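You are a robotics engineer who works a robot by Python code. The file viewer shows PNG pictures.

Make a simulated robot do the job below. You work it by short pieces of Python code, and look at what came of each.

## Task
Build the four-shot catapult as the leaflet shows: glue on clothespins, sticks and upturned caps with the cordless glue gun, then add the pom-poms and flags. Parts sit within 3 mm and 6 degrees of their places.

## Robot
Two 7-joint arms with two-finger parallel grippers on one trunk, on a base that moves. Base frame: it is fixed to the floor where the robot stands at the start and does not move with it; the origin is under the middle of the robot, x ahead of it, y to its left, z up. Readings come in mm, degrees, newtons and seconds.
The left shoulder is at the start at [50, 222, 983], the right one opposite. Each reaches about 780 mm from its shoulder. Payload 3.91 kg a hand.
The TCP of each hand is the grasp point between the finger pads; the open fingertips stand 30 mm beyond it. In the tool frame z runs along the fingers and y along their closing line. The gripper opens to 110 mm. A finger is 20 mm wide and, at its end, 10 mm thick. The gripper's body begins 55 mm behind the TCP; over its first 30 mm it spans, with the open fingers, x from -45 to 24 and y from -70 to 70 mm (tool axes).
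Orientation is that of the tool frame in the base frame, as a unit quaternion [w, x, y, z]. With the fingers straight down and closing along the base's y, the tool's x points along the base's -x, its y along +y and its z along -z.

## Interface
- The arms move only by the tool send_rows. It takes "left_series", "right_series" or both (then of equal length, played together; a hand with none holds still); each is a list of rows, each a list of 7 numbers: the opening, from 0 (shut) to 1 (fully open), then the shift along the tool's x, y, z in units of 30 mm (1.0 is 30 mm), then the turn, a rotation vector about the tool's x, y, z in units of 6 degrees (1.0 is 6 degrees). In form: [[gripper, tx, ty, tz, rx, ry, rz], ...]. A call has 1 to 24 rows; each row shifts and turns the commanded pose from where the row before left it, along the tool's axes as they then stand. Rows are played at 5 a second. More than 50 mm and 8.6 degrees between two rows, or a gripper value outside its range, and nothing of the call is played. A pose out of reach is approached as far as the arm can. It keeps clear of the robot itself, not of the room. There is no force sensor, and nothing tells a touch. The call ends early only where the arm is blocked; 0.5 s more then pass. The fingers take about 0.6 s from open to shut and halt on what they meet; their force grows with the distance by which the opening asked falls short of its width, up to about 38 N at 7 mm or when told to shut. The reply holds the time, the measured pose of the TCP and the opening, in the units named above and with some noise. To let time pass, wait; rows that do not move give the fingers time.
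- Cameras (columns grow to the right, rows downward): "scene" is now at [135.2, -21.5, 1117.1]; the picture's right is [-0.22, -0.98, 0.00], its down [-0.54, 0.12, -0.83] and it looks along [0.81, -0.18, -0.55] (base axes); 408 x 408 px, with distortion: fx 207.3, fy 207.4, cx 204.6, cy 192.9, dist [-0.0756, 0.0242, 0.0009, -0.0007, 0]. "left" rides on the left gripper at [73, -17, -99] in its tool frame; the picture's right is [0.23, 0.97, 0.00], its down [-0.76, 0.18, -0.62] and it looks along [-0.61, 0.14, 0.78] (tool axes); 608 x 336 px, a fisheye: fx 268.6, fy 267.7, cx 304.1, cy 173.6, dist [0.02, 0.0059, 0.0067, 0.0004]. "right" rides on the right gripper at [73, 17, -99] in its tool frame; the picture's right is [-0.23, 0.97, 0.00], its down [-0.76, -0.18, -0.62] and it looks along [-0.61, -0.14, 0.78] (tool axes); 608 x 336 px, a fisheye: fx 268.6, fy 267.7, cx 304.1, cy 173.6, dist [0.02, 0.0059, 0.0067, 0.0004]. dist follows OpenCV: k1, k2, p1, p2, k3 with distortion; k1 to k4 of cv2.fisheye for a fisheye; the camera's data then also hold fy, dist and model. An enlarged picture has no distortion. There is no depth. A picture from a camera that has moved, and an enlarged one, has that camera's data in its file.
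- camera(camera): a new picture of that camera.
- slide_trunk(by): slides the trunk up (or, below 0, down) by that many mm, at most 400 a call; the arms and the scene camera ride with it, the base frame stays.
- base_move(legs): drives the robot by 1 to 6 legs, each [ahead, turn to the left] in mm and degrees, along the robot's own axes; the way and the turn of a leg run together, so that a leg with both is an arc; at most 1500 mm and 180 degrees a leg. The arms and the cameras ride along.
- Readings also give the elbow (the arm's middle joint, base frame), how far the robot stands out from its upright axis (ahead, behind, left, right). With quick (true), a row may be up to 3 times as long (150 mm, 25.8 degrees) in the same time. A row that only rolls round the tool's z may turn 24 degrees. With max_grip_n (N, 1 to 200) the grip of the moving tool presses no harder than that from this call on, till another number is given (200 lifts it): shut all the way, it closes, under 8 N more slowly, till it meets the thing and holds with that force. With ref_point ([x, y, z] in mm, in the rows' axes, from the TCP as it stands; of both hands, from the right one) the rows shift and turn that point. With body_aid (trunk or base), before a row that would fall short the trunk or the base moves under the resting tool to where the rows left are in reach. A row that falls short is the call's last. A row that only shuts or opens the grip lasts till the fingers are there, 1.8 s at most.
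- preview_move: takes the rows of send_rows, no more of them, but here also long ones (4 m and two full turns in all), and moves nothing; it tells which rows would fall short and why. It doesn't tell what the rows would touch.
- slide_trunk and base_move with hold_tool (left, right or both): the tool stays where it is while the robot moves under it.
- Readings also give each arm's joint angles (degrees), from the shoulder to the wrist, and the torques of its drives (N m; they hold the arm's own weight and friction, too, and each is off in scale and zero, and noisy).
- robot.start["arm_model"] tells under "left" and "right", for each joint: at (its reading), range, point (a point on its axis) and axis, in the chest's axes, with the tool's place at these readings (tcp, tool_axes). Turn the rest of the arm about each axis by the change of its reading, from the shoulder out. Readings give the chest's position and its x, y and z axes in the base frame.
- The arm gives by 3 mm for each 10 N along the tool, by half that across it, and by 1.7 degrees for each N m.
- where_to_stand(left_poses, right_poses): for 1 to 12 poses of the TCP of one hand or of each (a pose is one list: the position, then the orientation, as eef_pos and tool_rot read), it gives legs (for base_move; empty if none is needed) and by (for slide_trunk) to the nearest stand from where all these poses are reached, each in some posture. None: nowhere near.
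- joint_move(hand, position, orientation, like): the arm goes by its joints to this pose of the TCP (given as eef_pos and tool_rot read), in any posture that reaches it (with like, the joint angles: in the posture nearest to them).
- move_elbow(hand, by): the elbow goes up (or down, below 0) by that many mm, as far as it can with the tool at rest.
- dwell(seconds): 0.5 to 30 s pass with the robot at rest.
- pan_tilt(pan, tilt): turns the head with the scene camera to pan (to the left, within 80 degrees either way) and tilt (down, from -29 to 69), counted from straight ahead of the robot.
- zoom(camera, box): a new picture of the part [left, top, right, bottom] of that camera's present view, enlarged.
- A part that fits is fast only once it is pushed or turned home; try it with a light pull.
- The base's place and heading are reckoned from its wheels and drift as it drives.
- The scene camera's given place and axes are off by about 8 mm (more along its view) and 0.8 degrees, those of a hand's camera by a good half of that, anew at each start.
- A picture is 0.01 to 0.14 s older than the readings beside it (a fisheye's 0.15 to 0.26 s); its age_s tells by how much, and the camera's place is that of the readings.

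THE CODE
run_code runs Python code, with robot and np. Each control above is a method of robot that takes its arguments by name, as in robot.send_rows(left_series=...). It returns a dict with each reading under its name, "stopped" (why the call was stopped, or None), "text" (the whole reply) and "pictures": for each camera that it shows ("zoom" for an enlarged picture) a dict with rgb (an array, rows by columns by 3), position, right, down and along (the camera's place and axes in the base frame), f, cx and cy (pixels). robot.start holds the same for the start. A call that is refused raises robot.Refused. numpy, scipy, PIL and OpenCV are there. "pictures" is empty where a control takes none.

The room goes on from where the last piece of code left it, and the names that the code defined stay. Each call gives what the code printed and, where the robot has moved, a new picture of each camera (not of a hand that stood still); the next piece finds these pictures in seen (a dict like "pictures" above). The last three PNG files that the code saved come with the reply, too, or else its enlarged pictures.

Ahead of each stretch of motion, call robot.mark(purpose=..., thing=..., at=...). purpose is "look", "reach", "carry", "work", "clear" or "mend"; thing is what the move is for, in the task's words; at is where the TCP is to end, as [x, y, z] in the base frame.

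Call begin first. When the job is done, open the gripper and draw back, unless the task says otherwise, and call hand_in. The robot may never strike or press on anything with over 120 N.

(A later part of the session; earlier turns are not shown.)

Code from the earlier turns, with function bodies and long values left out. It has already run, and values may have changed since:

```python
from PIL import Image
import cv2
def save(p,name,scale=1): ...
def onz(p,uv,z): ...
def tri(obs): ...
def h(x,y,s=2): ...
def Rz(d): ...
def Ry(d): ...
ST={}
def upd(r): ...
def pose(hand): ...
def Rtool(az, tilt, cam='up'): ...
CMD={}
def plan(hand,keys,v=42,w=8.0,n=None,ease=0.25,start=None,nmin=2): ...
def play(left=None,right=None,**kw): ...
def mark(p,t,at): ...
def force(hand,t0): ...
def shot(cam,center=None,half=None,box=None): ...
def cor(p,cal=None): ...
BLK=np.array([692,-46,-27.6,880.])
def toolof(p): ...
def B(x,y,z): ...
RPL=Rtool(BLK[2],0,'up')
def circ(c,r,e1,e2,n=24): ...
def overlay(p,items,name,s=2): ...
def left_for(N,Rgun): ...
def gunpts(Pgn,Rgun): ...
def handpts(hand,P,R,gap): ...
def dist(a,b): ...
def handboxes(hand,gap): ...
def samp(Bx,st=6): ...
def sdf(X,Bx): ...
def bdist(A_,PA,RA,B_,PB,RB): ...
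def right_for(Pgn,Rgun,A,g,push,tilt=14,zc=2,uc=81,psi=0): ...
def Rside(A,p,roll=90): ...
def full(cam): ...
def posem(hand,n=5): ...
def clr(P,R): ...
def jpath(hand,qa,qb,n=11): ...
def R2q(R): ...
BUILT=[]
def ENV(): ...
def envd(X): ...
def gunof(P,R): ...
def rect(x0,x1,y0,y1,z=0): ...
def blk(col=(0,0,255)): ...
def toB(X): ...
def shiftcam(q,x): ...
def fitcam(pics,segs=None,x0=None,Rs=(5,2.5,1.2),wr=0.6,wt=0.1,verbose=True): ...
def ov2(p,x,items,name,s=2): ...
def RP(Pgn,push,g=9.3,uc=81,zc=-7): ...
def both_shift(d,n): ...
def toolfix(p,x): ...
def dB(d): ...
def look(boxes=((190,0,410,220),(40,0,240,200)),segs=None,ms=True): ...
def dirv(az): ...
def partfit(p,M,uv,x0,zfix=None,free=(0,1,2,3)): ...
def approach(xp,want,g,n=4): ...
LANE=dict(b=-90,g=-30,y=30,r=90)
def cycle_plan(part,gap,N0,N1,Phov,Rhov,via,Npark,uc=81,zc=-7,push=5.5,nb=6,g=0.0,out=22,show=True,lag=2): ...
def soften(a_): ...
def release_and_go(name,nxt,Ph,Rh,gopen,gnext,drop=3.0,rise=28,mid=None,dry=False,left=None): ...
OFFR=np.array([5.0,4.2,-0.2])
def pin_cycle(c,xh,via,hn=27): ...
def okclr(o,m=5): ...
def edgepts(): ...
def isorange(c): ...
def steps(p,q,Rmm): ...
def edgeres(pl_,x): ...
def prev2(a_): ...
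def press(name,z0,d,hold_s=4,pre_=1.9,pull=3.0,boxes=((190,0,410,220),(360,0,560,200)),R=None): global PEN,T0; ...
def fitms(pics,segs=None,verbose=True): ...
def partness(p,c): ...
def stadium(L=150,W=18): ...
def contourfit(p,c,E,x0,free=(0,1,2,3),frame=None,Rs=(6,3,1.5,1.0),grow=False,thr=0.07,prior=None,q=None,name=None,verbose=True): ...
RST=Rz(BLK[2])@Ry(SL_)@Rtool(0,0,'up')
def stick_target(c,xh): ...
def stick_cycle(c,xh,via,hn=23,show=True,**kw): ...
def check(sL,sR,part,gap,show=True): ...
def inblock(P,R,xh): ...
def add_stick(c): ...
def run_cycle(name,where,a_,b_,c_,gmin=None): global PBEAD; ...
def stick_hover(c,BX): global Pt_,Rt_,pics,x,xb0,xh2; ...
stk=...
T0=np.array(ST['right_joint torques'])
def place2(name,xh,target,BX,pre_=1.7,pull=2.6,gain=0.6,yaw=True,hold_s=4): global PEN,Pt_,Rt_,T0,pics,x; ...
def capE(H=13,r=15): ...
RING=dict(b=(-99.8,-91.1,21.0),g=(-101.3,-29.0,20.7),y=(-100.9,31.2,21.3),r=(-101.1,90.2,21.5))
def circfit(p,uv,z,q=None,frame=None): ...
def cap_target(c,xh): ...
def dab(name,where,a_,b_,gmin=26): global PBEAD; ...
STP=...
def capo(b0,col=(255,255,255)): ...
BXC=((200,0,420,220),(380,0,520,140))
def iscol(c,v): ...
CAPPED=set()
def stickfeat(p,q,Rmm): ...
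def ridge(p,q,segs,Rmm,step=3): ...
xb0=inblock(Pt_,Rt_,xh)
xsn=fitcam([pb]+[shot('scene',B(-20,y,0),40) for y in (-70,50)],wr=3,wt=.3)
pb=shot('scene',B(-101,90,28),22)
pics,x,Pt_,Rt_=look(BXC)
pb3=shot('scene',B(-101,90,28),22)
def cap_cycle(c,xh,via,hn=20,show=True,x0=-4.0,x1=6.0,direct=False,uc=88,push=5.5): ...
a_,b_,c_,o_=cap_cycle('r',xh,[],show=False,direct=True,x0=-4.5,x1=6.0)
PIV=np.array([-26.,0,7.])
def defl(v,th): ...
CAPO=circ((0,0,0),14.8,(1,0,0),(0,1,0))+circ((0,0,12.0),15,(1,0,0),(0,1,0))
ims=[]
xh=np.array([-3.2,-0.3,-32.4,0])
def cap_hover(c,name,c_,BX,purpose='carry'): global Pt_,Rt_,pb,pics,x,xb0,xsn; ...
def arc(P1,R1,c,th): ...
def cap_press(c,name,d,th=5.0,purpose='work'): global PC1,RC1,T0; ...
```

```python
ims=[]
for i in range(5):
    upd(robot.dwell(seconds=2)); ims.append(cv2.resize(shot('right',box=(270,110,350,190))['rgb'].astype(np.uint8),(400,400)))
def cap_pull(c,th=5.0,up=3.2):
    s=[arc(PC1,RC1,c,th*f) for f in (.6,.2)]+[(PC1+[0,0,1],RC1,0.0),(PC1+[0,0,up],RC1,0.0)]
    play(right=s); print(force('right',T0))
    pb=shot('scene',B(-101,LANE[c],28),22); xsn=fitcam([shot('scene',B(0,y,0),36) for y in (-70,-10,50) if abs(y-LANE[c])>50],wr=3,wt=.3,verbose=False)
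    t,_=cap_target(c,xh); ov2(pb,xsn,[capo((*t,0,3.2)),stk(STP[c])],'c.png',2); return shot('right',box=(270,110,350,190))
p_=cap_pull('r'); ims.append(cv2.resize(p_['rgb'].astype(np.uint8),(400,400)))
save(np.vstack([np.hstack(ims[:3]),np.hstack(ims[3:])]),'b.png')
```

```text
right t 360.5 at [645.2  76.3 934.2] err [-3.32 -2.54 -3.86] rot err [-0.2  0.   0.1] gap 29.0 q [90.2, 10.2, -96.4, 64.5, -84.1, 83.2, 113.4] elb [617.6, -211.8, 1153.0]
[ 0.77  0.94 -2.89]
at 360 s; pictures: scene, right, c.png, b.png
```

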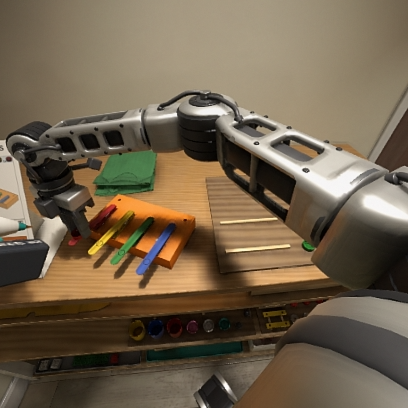

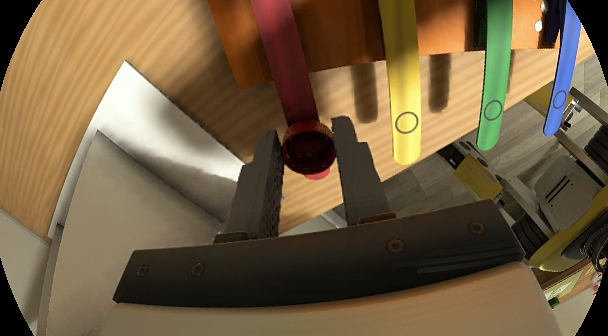

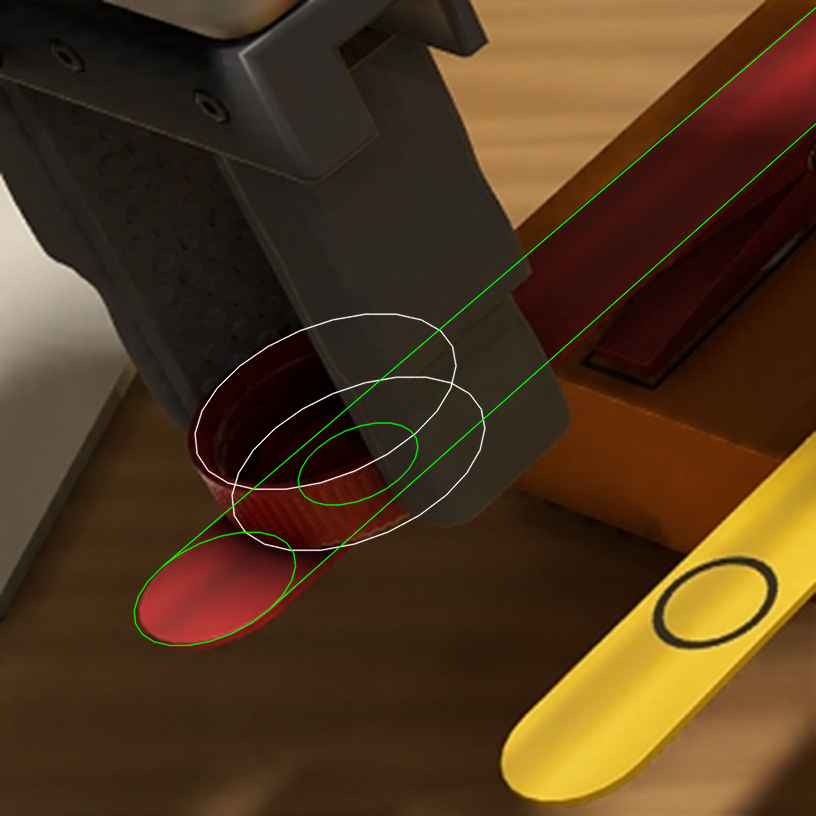

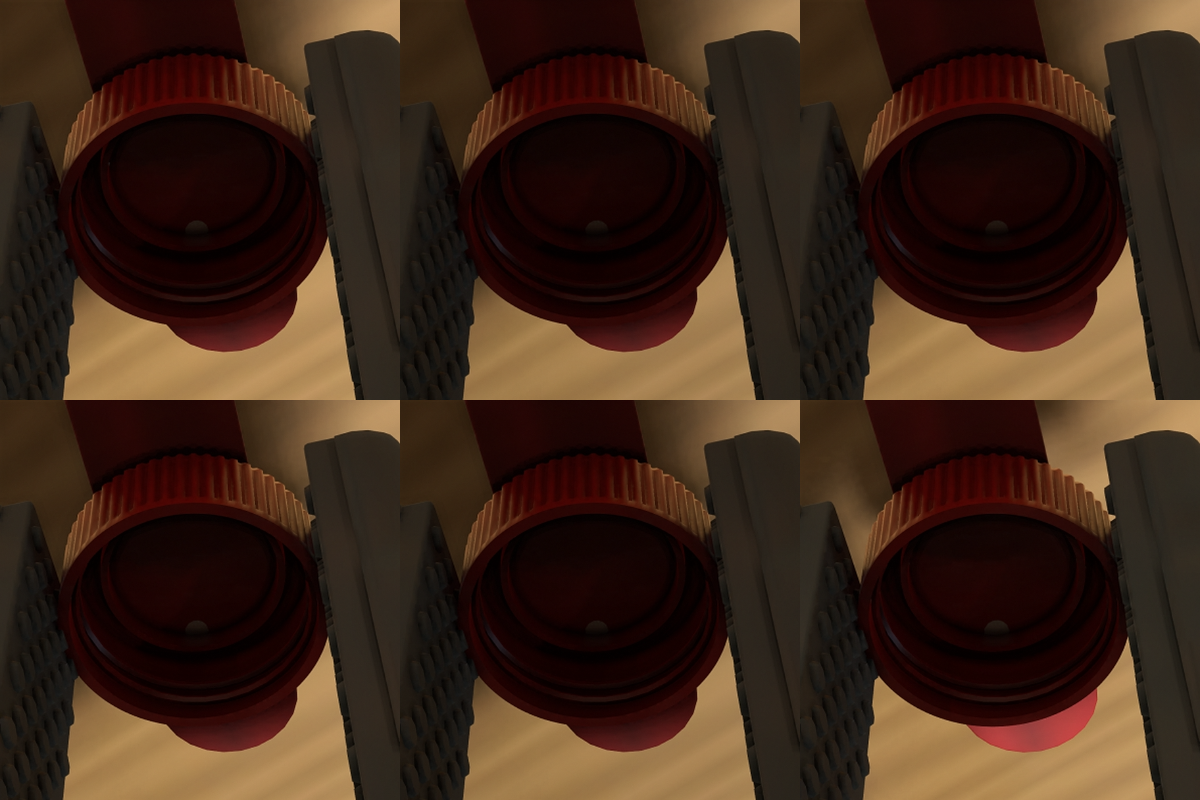

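```python
def add_cap(c): BUILT.append(((-116,LANE[c]-15,20),(-86,LANE[c]+15,34.5)))
Ph=np.array([595+2,-595+2,882+55.]); Rh=Rtool(-70,0,'up')
P0,R0c=CMD['right']; Pd=P0+[0,0,-3]
mid=[(Pd+[2,-90,48],Rtool(-32,0,'up'),.42),(Ph+[8,80,34],Rtool(-66,0,'up'),.42)]
_=release_and_go('red cap','yellow cap',Ph,Rh,.42,.42,drop=3.0,rise=26,mid=mid); add_cap('r')
pb=shot('scene',B(-101,90,28),22); save(pb,'c.png',2)
pa=shot('right',box=(150,0,450,300)); save(pa,'a.png',2)
pb2=shot('scene',(610,-620,900),40); save(pb2,'b.png',2)
```

```text
end q [ 81. 134. -93. 115. -88.  79.  84.] 0.0
min clr [ 80.  47.  47.  75. 126.  75.  68. 138.  98.]
20 every row is in reach
right t 361.0 at [645.9  75.7 933.1] err [-2.62 -3.14 -1.96] rot err [-0.2  0.  -0. ] gap 46.1 q [90.1, 10.1, -96.4, 64.3, -84.2, 83.1, 113.3] elb [616.0, -213.0, 1151.0]
right t 365.3 at [ 595.3 -597.4  936.3] err [-1.7 -4.4 -0.7] rot err [-0.3 -0.2  0.2] gap 46.1 q [96.8, 134.6, -97.1, 114.5, -95.5, 89.8, 82.5] elb [310.0, -635.8, 1130.1]
at 365 s; pictures: scene, right, c.png, a.png, b.png
```

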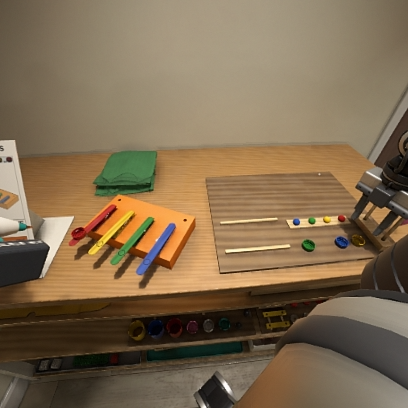

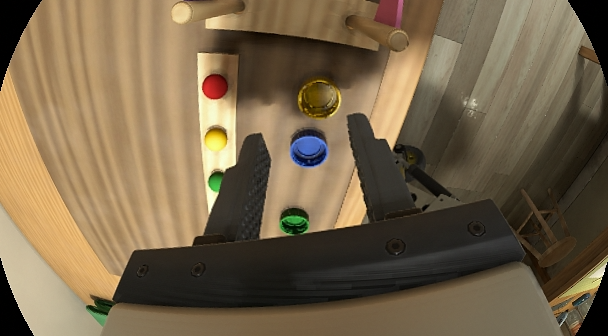

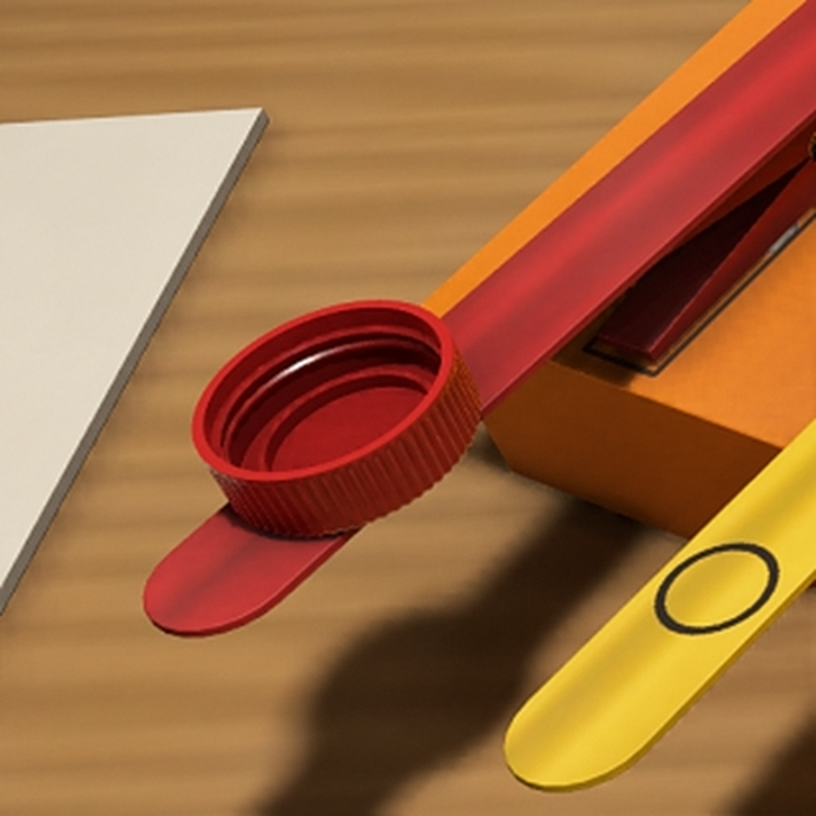

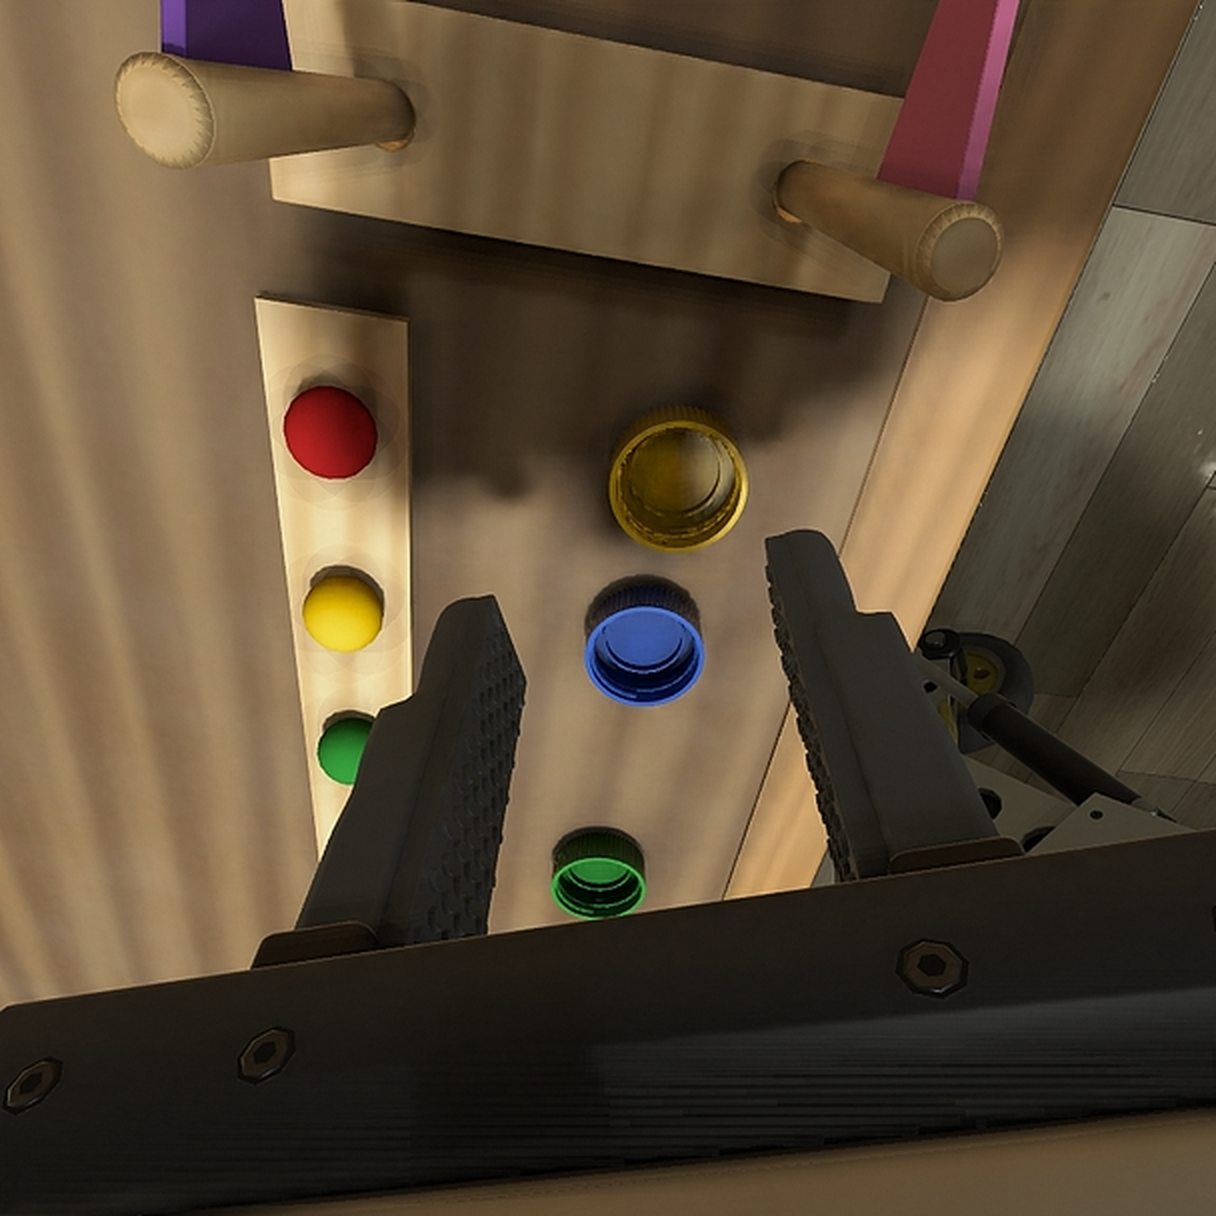

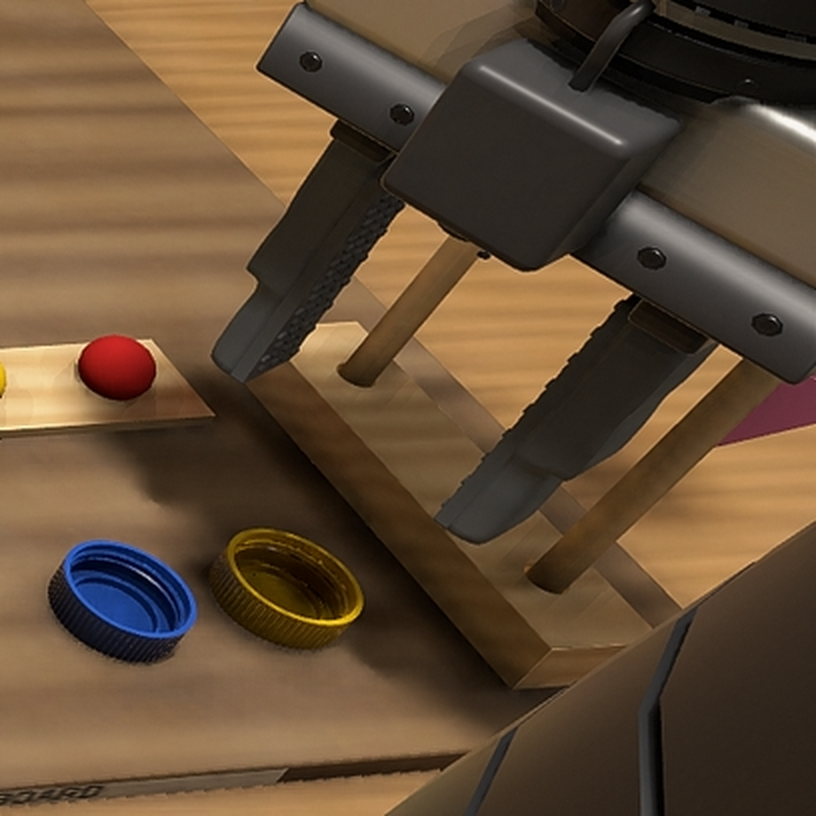

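```python
qa=cor(pa); qb2=cor(pb2); P,R=toolof(pa); print(P)
for k,(u1,u2) in dict(purple=((392,113),(357,375)),pink=((800,190),(549,579)),pomr=((330,432),(117,367)),capy=((679,485),(294,575)),capb=((645,656),(130,590))).items():
    X,res=tri([(qa,h(*u1)),(qb2,h(*u2))]); print(k,X,res,'right only',onz(qa,h(*u1),{'purple':868,'pink':868,'pomr':860.5}.get(k,862)))
for k,u,ub_ in (('purple',(165,110),(392,113)),('pink',(958,248),(800,190))):
    b=onz(qa,h(*ub_),868); zs=np.arange(930,990,1.); d=[np.linalg.norm(onz(qa,h(*u),z)[:2]-b[:2]) for z in zs]; print(k,'top z',zs[np.argmin(d)],min(d),b)
print('capg',onz(qa,h(599,887),862),'pomy',onz(qa,h(343,613),860.5),'pomg',onz(qa,h(352,751),860.5))
DIRC=-12; xc=contourfit(pa,'y',capE(12),[2,-10,-86,0],free=(0,1),grow=True,name='a.png',thr=0.05)
```

```text
[ 594.8  -595.44  937.52]
purple [ 648.16 -660.32  863.62] [2.1 2.1] right only [ 645.26 -661.51  868.  ]
pink [ 576.97 -658.83  865.41] [2.1 2.1] right only [ 575.69 -660.15  868.  ]
pomr [ 664.68 -601.15  856.17] [1.1 1.1] right only [ 662.22 -603.39  860.5 ]
capy [ 588.11 -600.31  859.15] [2.1 2.1] right only [ 586.59 -602.54  862.  ]
capb [ 588.29 -554.29  859.26] [1.4 1.4] right only [ 587.36 -556.89  862.  ]
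purple top z 950.0 3.464794832711841 [ 645.26 -661.51  868.  ]
pink top z 949.0 4.021749270180581 [ 575.69 -660.15  868.  ]
capg [ 588.9  -467.36  862.  ] pomy [ 662.84 -558.28  860.5 ] pomg [ 663.71 -513.15  860.5 ]
contour y n 34 x [  2.63 -10.1  -86.     0.     0.     0.    -0.17] mad 0.129 world [ 586.65 -601.67  851.5 ]
at 365 s; pictures: a.png
```

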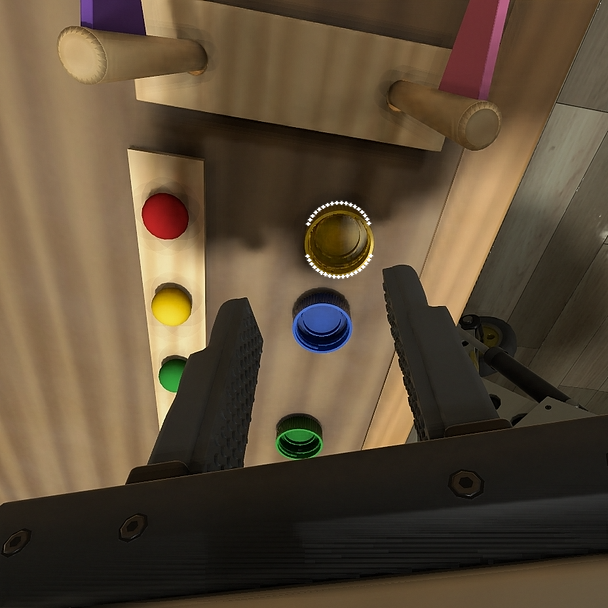

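```python
s=approach(np.array([2.2,-10.0,-87.3,0]),[0,0,-32.6,0],.38,n=5); s+=[(s[-1][0],s[-1][1],0.0)]
mark('reach','yellow cap',s[-1][0]); r=play(right=s)
pa=shot('right',box=(245,80,365,200)); P,R=toolof(pa)
def capin(xh): return (CAPO,P+R@(np.array(xh[:3])*[1,-1,-1]),R@np.diag([1,-1,-1.]),(255,255,255))
xc=contourfit(pa,'y',capE(12),[0,0,-32.4,0],free=(0,1),grow=True,thr=0.05,Rs=(4,2,1))
overlay(pa,[capin(xc)],'a.png',2)
pb=shot('scene',pose('right')[0]+[0,0,-25],20); save(pb,'b.png',2)
```

```text
right t 367.5 at [ 586.1 -602.1  882. ] err [-2.26 -3.61 -0.3 ] rot err [-0.3 -0.1  0.2] gap 28.7 q [99.1, 135.9, -108.3, 113.0, -101.1, 81.6, 81.3] elb [303.8, -637.7, 1118.8]
contour y n 36 x [ -4.27  -0.06 -32.4    0.     0.     0.     0.03] mad 0.074 world [ 584.42 -598.17  849.76]
at 368 s; pictures: scene, right, a.png, b.png
```

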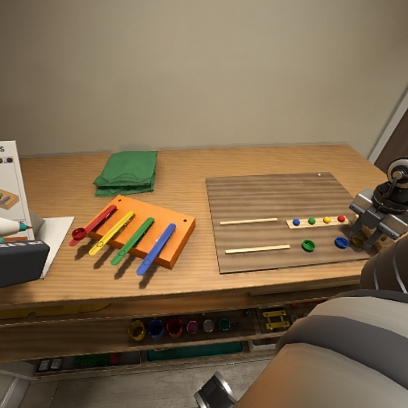

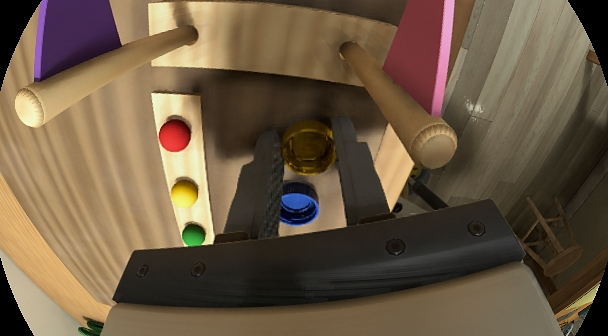

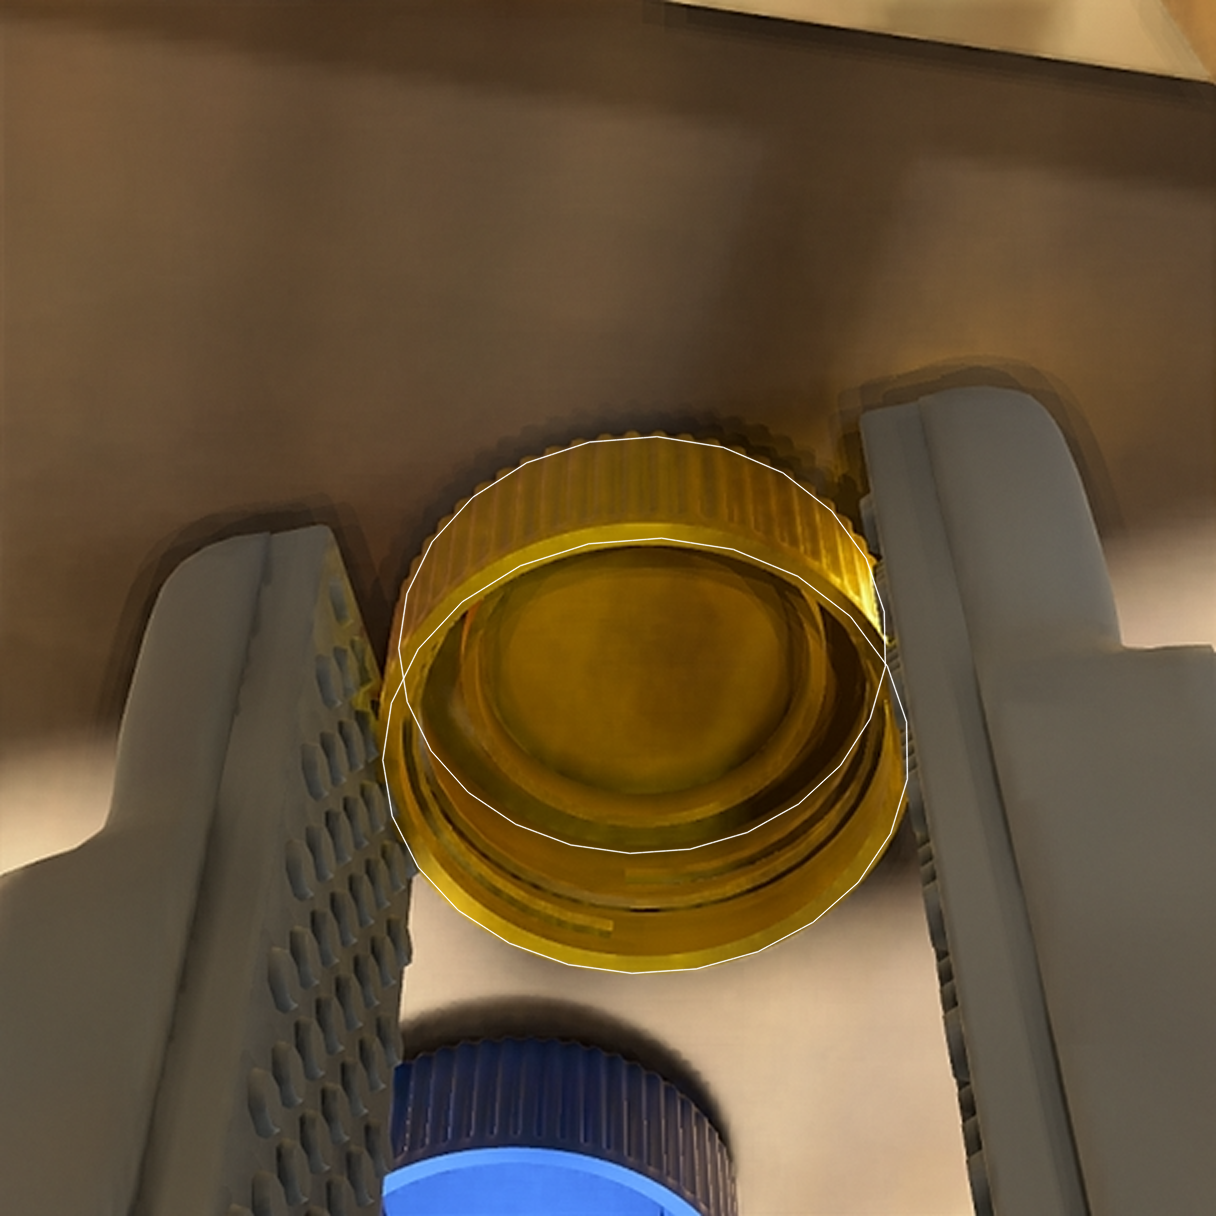

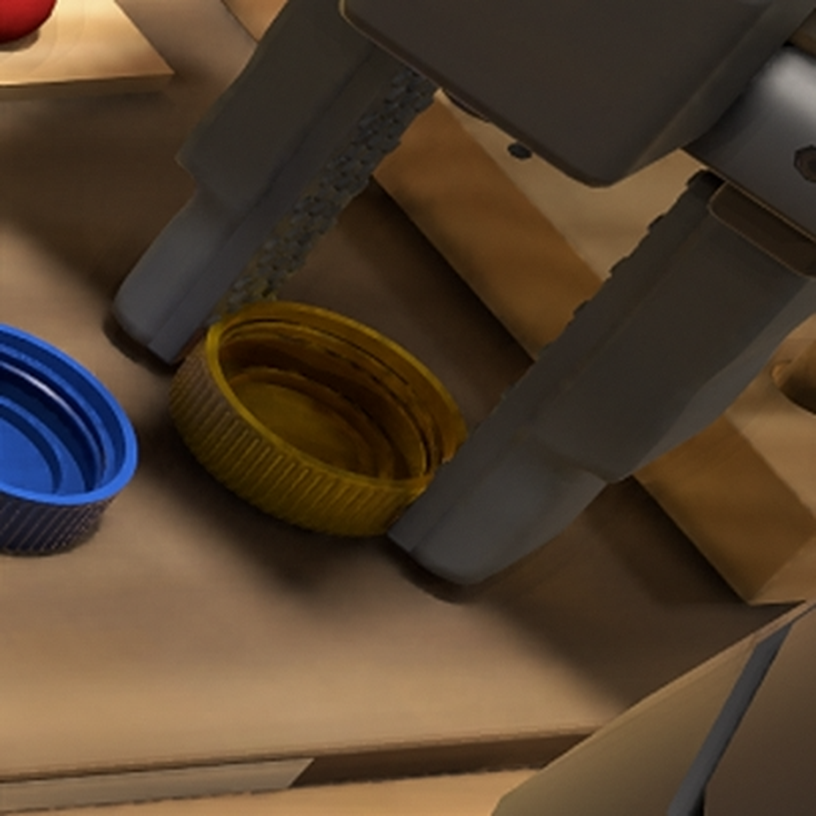

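```python
def cap_cycle(c,xh,via,hn=20,x0=0.0,x1=9.0,uc=88,push=5.5):
    t,Pp=cap_target(c,xh); Phov=Pp+[0,0,6.5]+dB(OFFR)+dB([-0.6,0.2,0]); r_=RING[c]; N0=B(r_[0]+x0,r_[1]-1.4,r_[2]+hn); N1=B(r_[0]+x1,r_[1]-1.4,r_[2]+hn-.5)
    a_,b_,c_,o_=cycle_plan('cap',29,N0,N1,Phov,RST,via,B(-155,min(max(r_[1]+40,5),115),100),nb=3,show=False,out=14,uc=uc,lag=3,push=push)
    a_=soften(a_); b_=tuple([s[0]]*1+s+[s[-1]]*4 for s in b_)
    o_=check(a_[0]+b_[0]+c_[0],a_[1]+b_[1]+c_[1],'cap',29,show=False); print('min clr',np.round(o_.min(0)))
    return a_,b_,c_,o_
xh=np.array([-3.3,-0.3,-32.4,0]); P0,R0c=CMD['right']
a_,b_,c_,o_=cap_cycle('y',xh,[(P0+[-2,6,35],None,0),(P0+[2,70,82],Rtool(-66,0,'up'),0),(np.array([618,-200,982.]),RPL,0)])
t=prev2((a_[0]+b_[0]+c_[0],a_[1]+b_[1]+c_[1])); print(t)
BXC2=((200,0,420,220),(380,0,520,140),(90,40,230,180))
if okclr(o_,3) and 'every row' in t and dab('yellow cap','the yellow ring',a_,b_):
    CAPPED.add('y'); cap_hover('y','yellow cap',c_,BXC2)
```

```text
rows 21 4 8 track err 0.0 0.0 [  61.   48.  -46.  120.  106.  -75. -100.] [ 92.  21. -98.  85. -84.  81. 123.]
min clr [14.  8.  5.  9. -4. 15. 23. 12. 17.]
every row is in reach
left t 371.7 at [ 479.    13.  1020.1] err [-1.94 -1.08  0.79] rot err [ 0.1 -0.1  0. ] gap 26.7 q [42.3, 25.0, -33.8, 121.6, 83.2, -89.3, -94.2] elb [217.5, 233.0, 958.7]
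right t 371.7 at [533.   -4.4 965.4] err [-1.88 -1.71 -1.27] rot err [-0.1  0.2  0.4] gap 28.7 q [86.2, 36.3, -89.2, 105.1, -71.2, 68.4, 131.7] elb [645.1, -345.6, 1131.0]
left t 374.1 at [ 496.2    4.5 1009.7] err [-1.44  0.59  1.49] rot err [ 0.2 -0.3  0.2] gap 26.7 q [41.7, 21.9, -35.7, 118.6, 79.5, -88.7, -95.8] elb [224.6, 222.1, 954.3]
right t 374.1 at [541.8  -9.7 965.3] err [-1.1  -2.92 -0.87] rot err [-0.1  0.2  0.2] gap 28.7 q [85.8, 37.4, -89.2, 104.5, -70.9, 68.8, 130.1] elb [648.3, -349.2, 1135.6]
left t 376.1 at [ 458.8   68.6 1069.3] err [-1.44 -0.86  1.89] rot err [ 0.1 -0.3 -0. ] gap 26.7 q [46.3, 30.3, -24.1, 119.9, 94.5, -95.9, -95.5] elb [203.4, 258.6, 983.2]
right t 376.1 at [621.3  21.8 939.7] err [-0.53 -3.69  0.07] rot err [-0.1 -0.   0.1] gap 28.7 q [92.3, 21.5, -97.8, 85.1, -84.6, 81.7, 122.3] elb [638.8, -269.9, 1159.6]
fit 137 [-5.91  0.3   0.15 -0.61 -0.05 -0.58]
TCP in block [-95.79  29.27  59.49] rot [-0.07  2.98  0.01] cmd [-91.45  35.3   59.77]
[-100.78   28.93   27.3     0.01    2.98   -0.07]
fitcam n [78, 193, 177] x [-0.89  0.73 -1.2  -0.41 -0.62 -0.15] mad 0.229
at 376 s; pictures: scene, right, left, b.png, a.png, c.png
```

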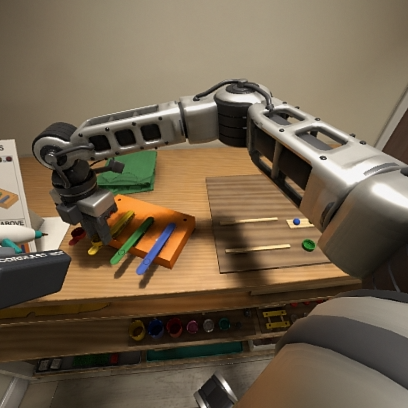

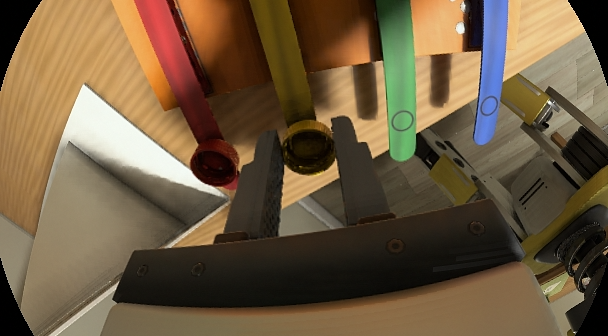

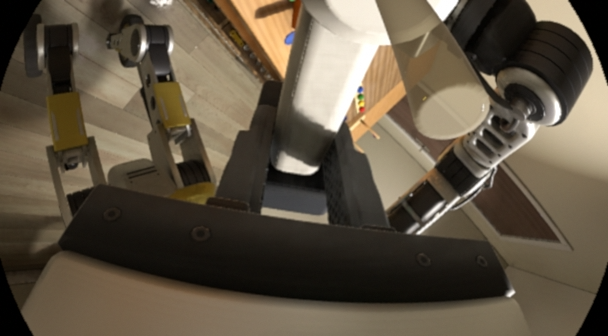

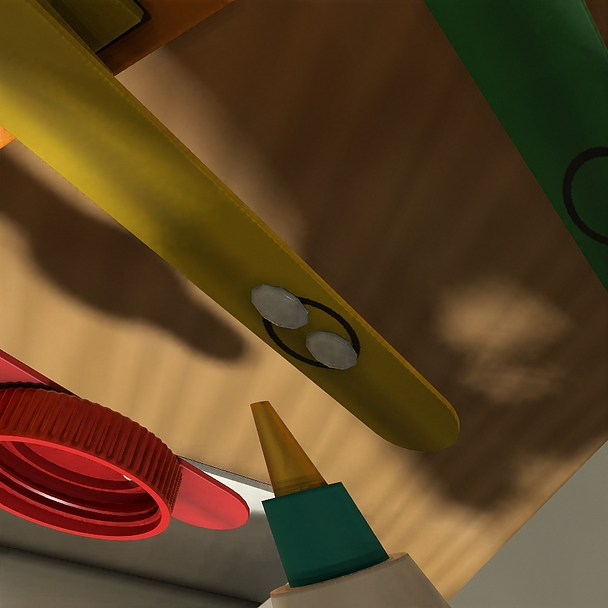

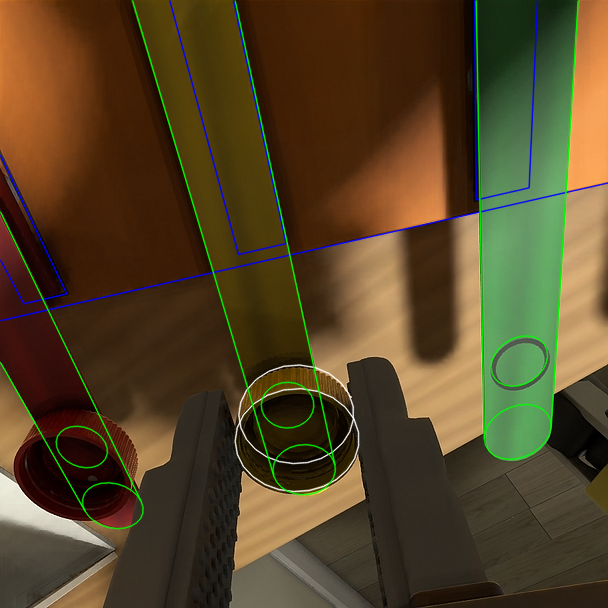

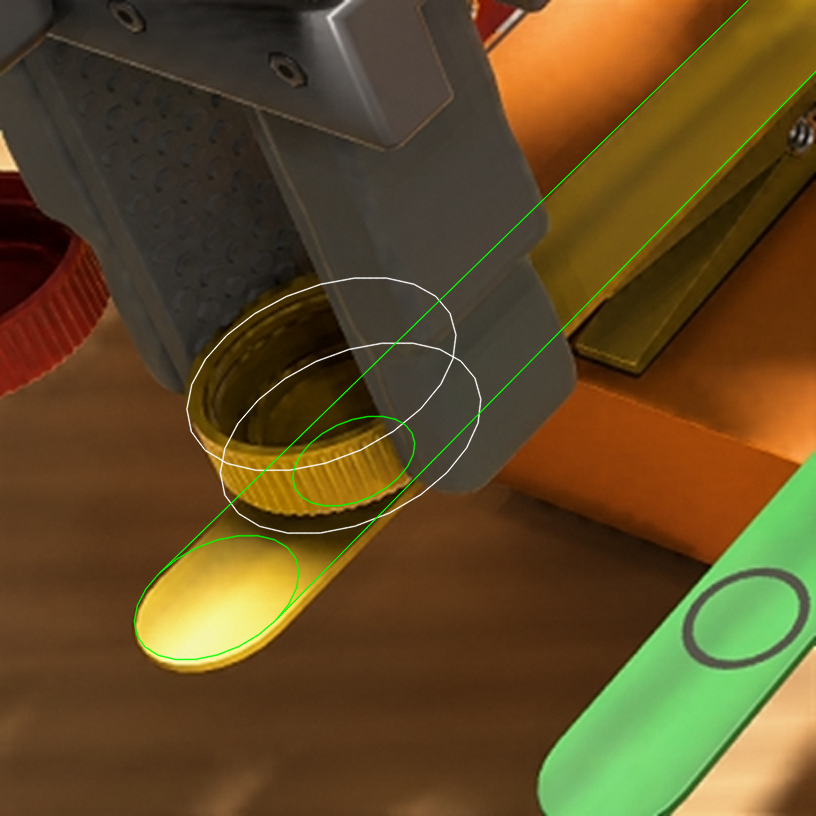

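```python
xh=np.array([-2.7,-0.3,-31.3,0])
def cap_set(c,name,BX,th=4.0):
    global pics,x,Pt_,Rt_
    t,_=cap_target(c,xh); b0=inblock(Pt_,Rt_,xh); e=t-b0[:3]; P0,R0c=CMD['right']
    d=e*[1,.6,1]+[0,0,2.6]; mark('carry',name,P0+dB(e)); play(right=plan('right',[(P0+dB(d),R0c)],n=2))
    pics,x,Pt_,Rt_=look(BX); b0=inblock(Pt_,Rt_,xh); e=t-b0[:3]; print('above',b0,'left to go',e)
    if np.abs(e[:2]).max()>2.5: print('CHECK'); return False
    e[:2]*=np.where(np.abs(e[:2])<0.4,0,0.8); cap_press(c,name,e,th=th); return True
cap_set('y','yellow cap',BXC2)
```

```text
right t 377.0 at [620.6  22.2 932.9] err [-0.94 -4.56 -2.26] rot err [-0.1 -0.   0.2] gap 28.7 q [91.7, 21.3, -98.1, 84.9, -85.0, 81.1, 122.3] elb [640.2, -267.0, 1158.7]
fit 123 [-6.02  1.83  0.87 -1.48 -2.13 -1.  ]
TCP in block [-97.22  31.43  53.29] rot [-0.1   2.43  0.01] cmd [-92.28  36.3   55.29]
above [-101.25   31.07   22.14    0.01    2.43   -0.1 ] left to go [ 0.3  -0.47 -0.84]
right t 378.2 at [617.   25.4 927.1] err [-1.56 -2.45 -2.14] rot err [-0.  -0.   0.3] gap 28.7 q [92.3, 19.2, -99.8, 85.4, -87.6, 81.7, 125.1] elb [635.0, -258.2, 1159.5]
[-2.49 -1.27  3.21]
at 378 s; pictures: scene, right, c.png, b.png
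```

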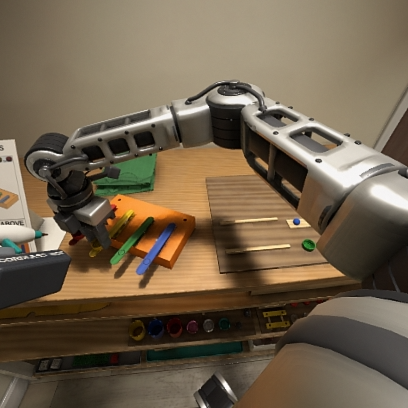

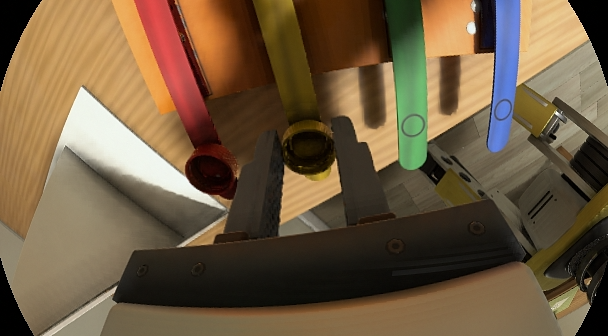

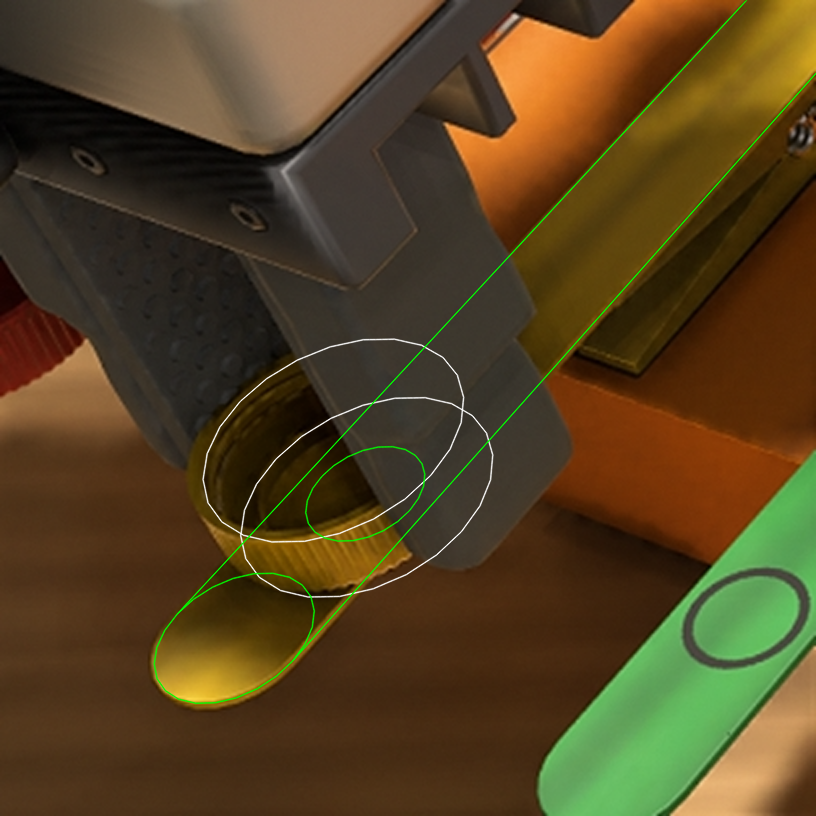

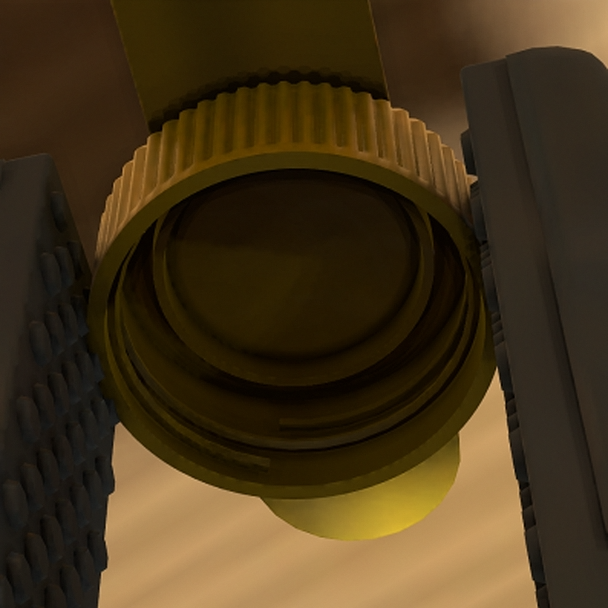

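```python
P0,R0c=CMD['right']; PC1=PC1+dB([0,-1.0,0])
play(right=[(P0+dB([0,-1.0,0]),R0c,0.0)])
p1=shot('right',box=(270,110,350,190))
upd(robot.dwell(seconds=9)); p2=shot('right',box=(270,110,350,190))
p3=cap_pull('y',th=4.0,up=3.5)
save(np.hstack([cv2.resize(p['rgb'].astype(np.uint8),(450,450)) for p in (p1,p2,p3)]),'b.png')
```

```text
right t 378.6 at [616.9  25.1 926.9] err [-1.21 -1.86 -2.34] rot err [0.1 0.1 0.3] gap 28.7 q [92.3, 19.4, -99.8, 85.6, -87.6, 81.6, 125.2] elb [634.3, -258.9, 1164.1]
right t 388.7 at [618.   22.  932.9] err [-2.92 -3.53 -4.93] rot err [-0.   0.1  0.4] gap 28.7 q [91.7, 21.6, -98.0, 85.6, -85.1, 81.0, 122.6] elb [637.8, -269.9, 1159.4]
[-0.59  2.07 -5.07]
at 389 s; pictures: scene, right, c.png, b.png
```

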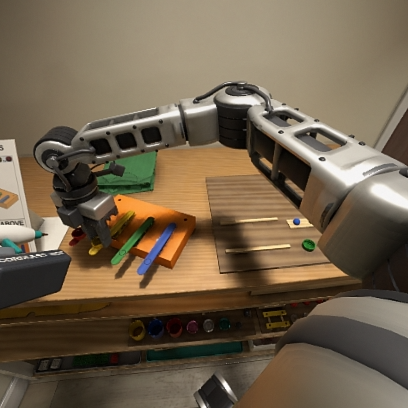

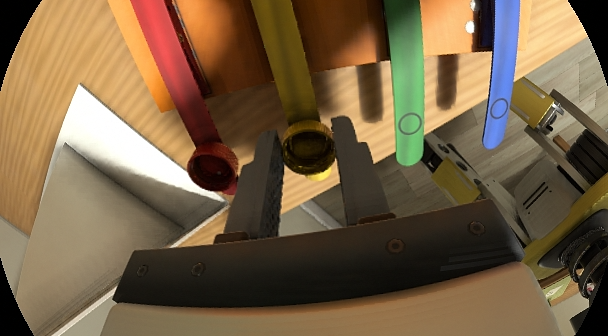

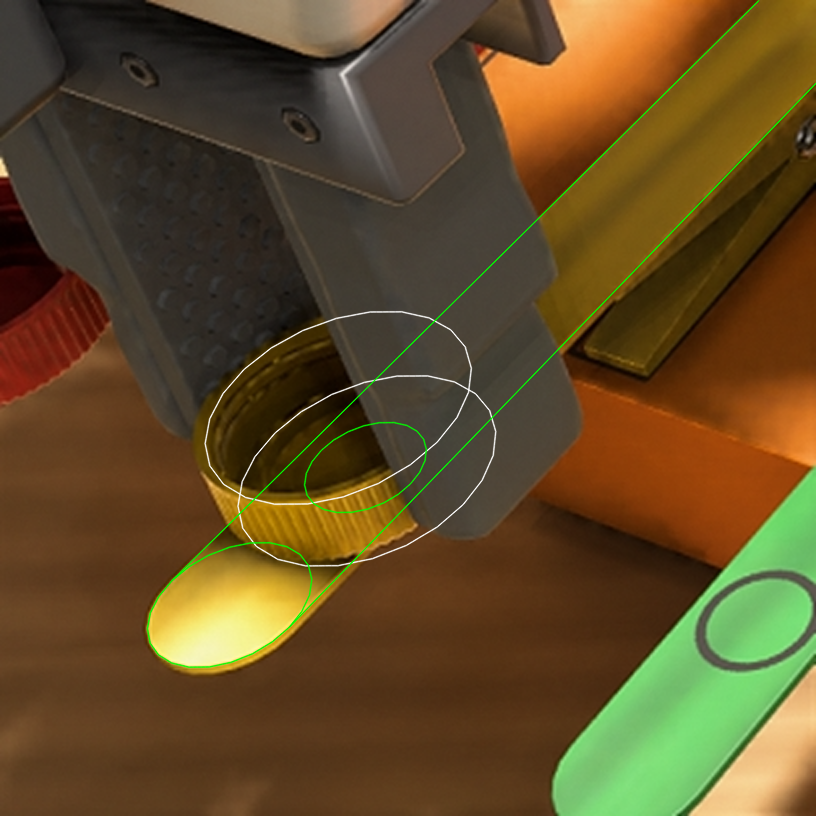

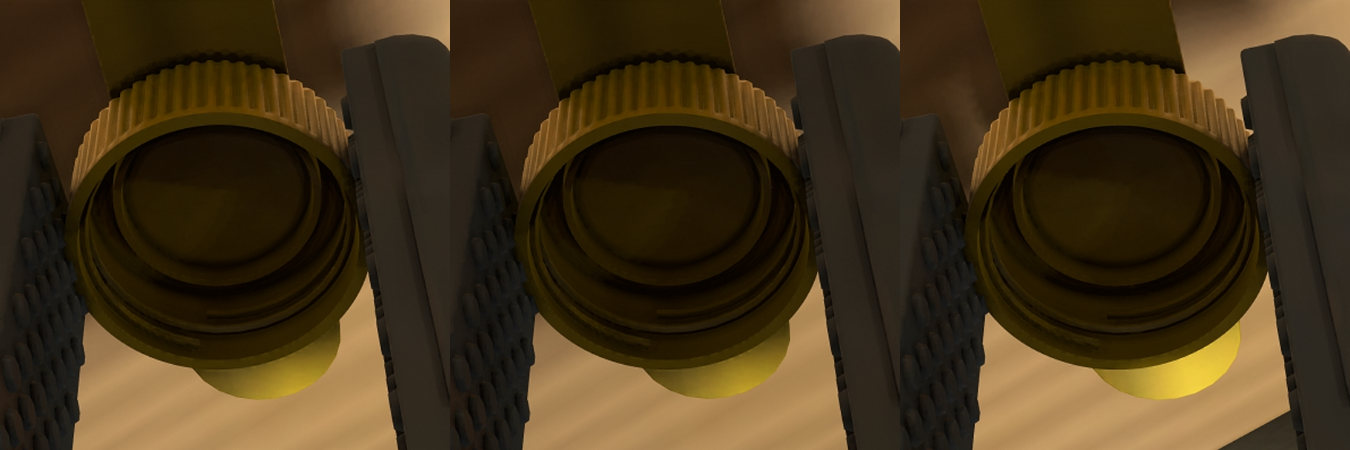

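```python
Ph=np.array([589+2,-466+3.5,882+28.]); Rh=Rtool(-55,0,'up')
P0,R0c=CMD['right']; Pd=P0+[0,0,-3.5]
mid=[(Pd+[0,-80,46],Rtool(-31,0,'up'),.42),(Ph+[6,65,40],Rtool(-52,0,'up'),.42)]
_=release_and_go('yellow cap','green cap',Ph,Rh,.42,.42,drop=3.5,rise=26,mid=mid); add_cap('y')
ps_=[shot('scene',B(-101,60,28),32)]+[shot('scene',B(-20,y,0),40) for y in (-70,50)]; xsn=fitcam(ps_,wr=3,wt=.3)
ov2(ps_[0],xsn,[capo((-101,LANE[c],21.5,0,3.2)) for c in 'ry']+[blk()],'c.png',3)
pa=shot('right',box=(230,30,370,170)); xc=contourfit(pa,'g',capE(11.5,15),[0,0,-60,0],free=(0,1),grow=True,name='a.png',thr=0.05)
```

```text
end q [ 85. 123. -99. 133. -98.  78.  99.] 0.0
min clr [ 74.  38.  38.  84. 130.  84.  71. 141. 102.]
15 every row is in reach
right t 389.2 at [619.2  21.2 933. ] err [-1.72 -4.33 -1.33] rot err [-0.   0.1  0.2] gap 47.1 q [91.6, 21.6, -98.0, 85.3, -85.1, 81.0, 122.3] elb [637.8, -269.9, 1159.4]
right t 392.5 at [ 588.3 -468.4  909.3] err [-2.7 -5.9 -0.7] rot err [-0.3  0.  -0. ] gap 47.1 q [98.1, 124.5, -107.6, 132.5, -100.9, 85.3, 96.8] elb [359.6, -640.3, 1130.3]
fitcam n [166, 179, 230] x [-1.04  3.6  -0.98 -0.12 -0.42 -1.35] mad 0.293
contour g n 37 x [ -0.03   1.12 -60.     0.     0.     0.    -0.21] mad 0.059 world [ 588.79 -467.15  850.85]
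at 393 s; pictures: scene, right, c.png, a.png
```

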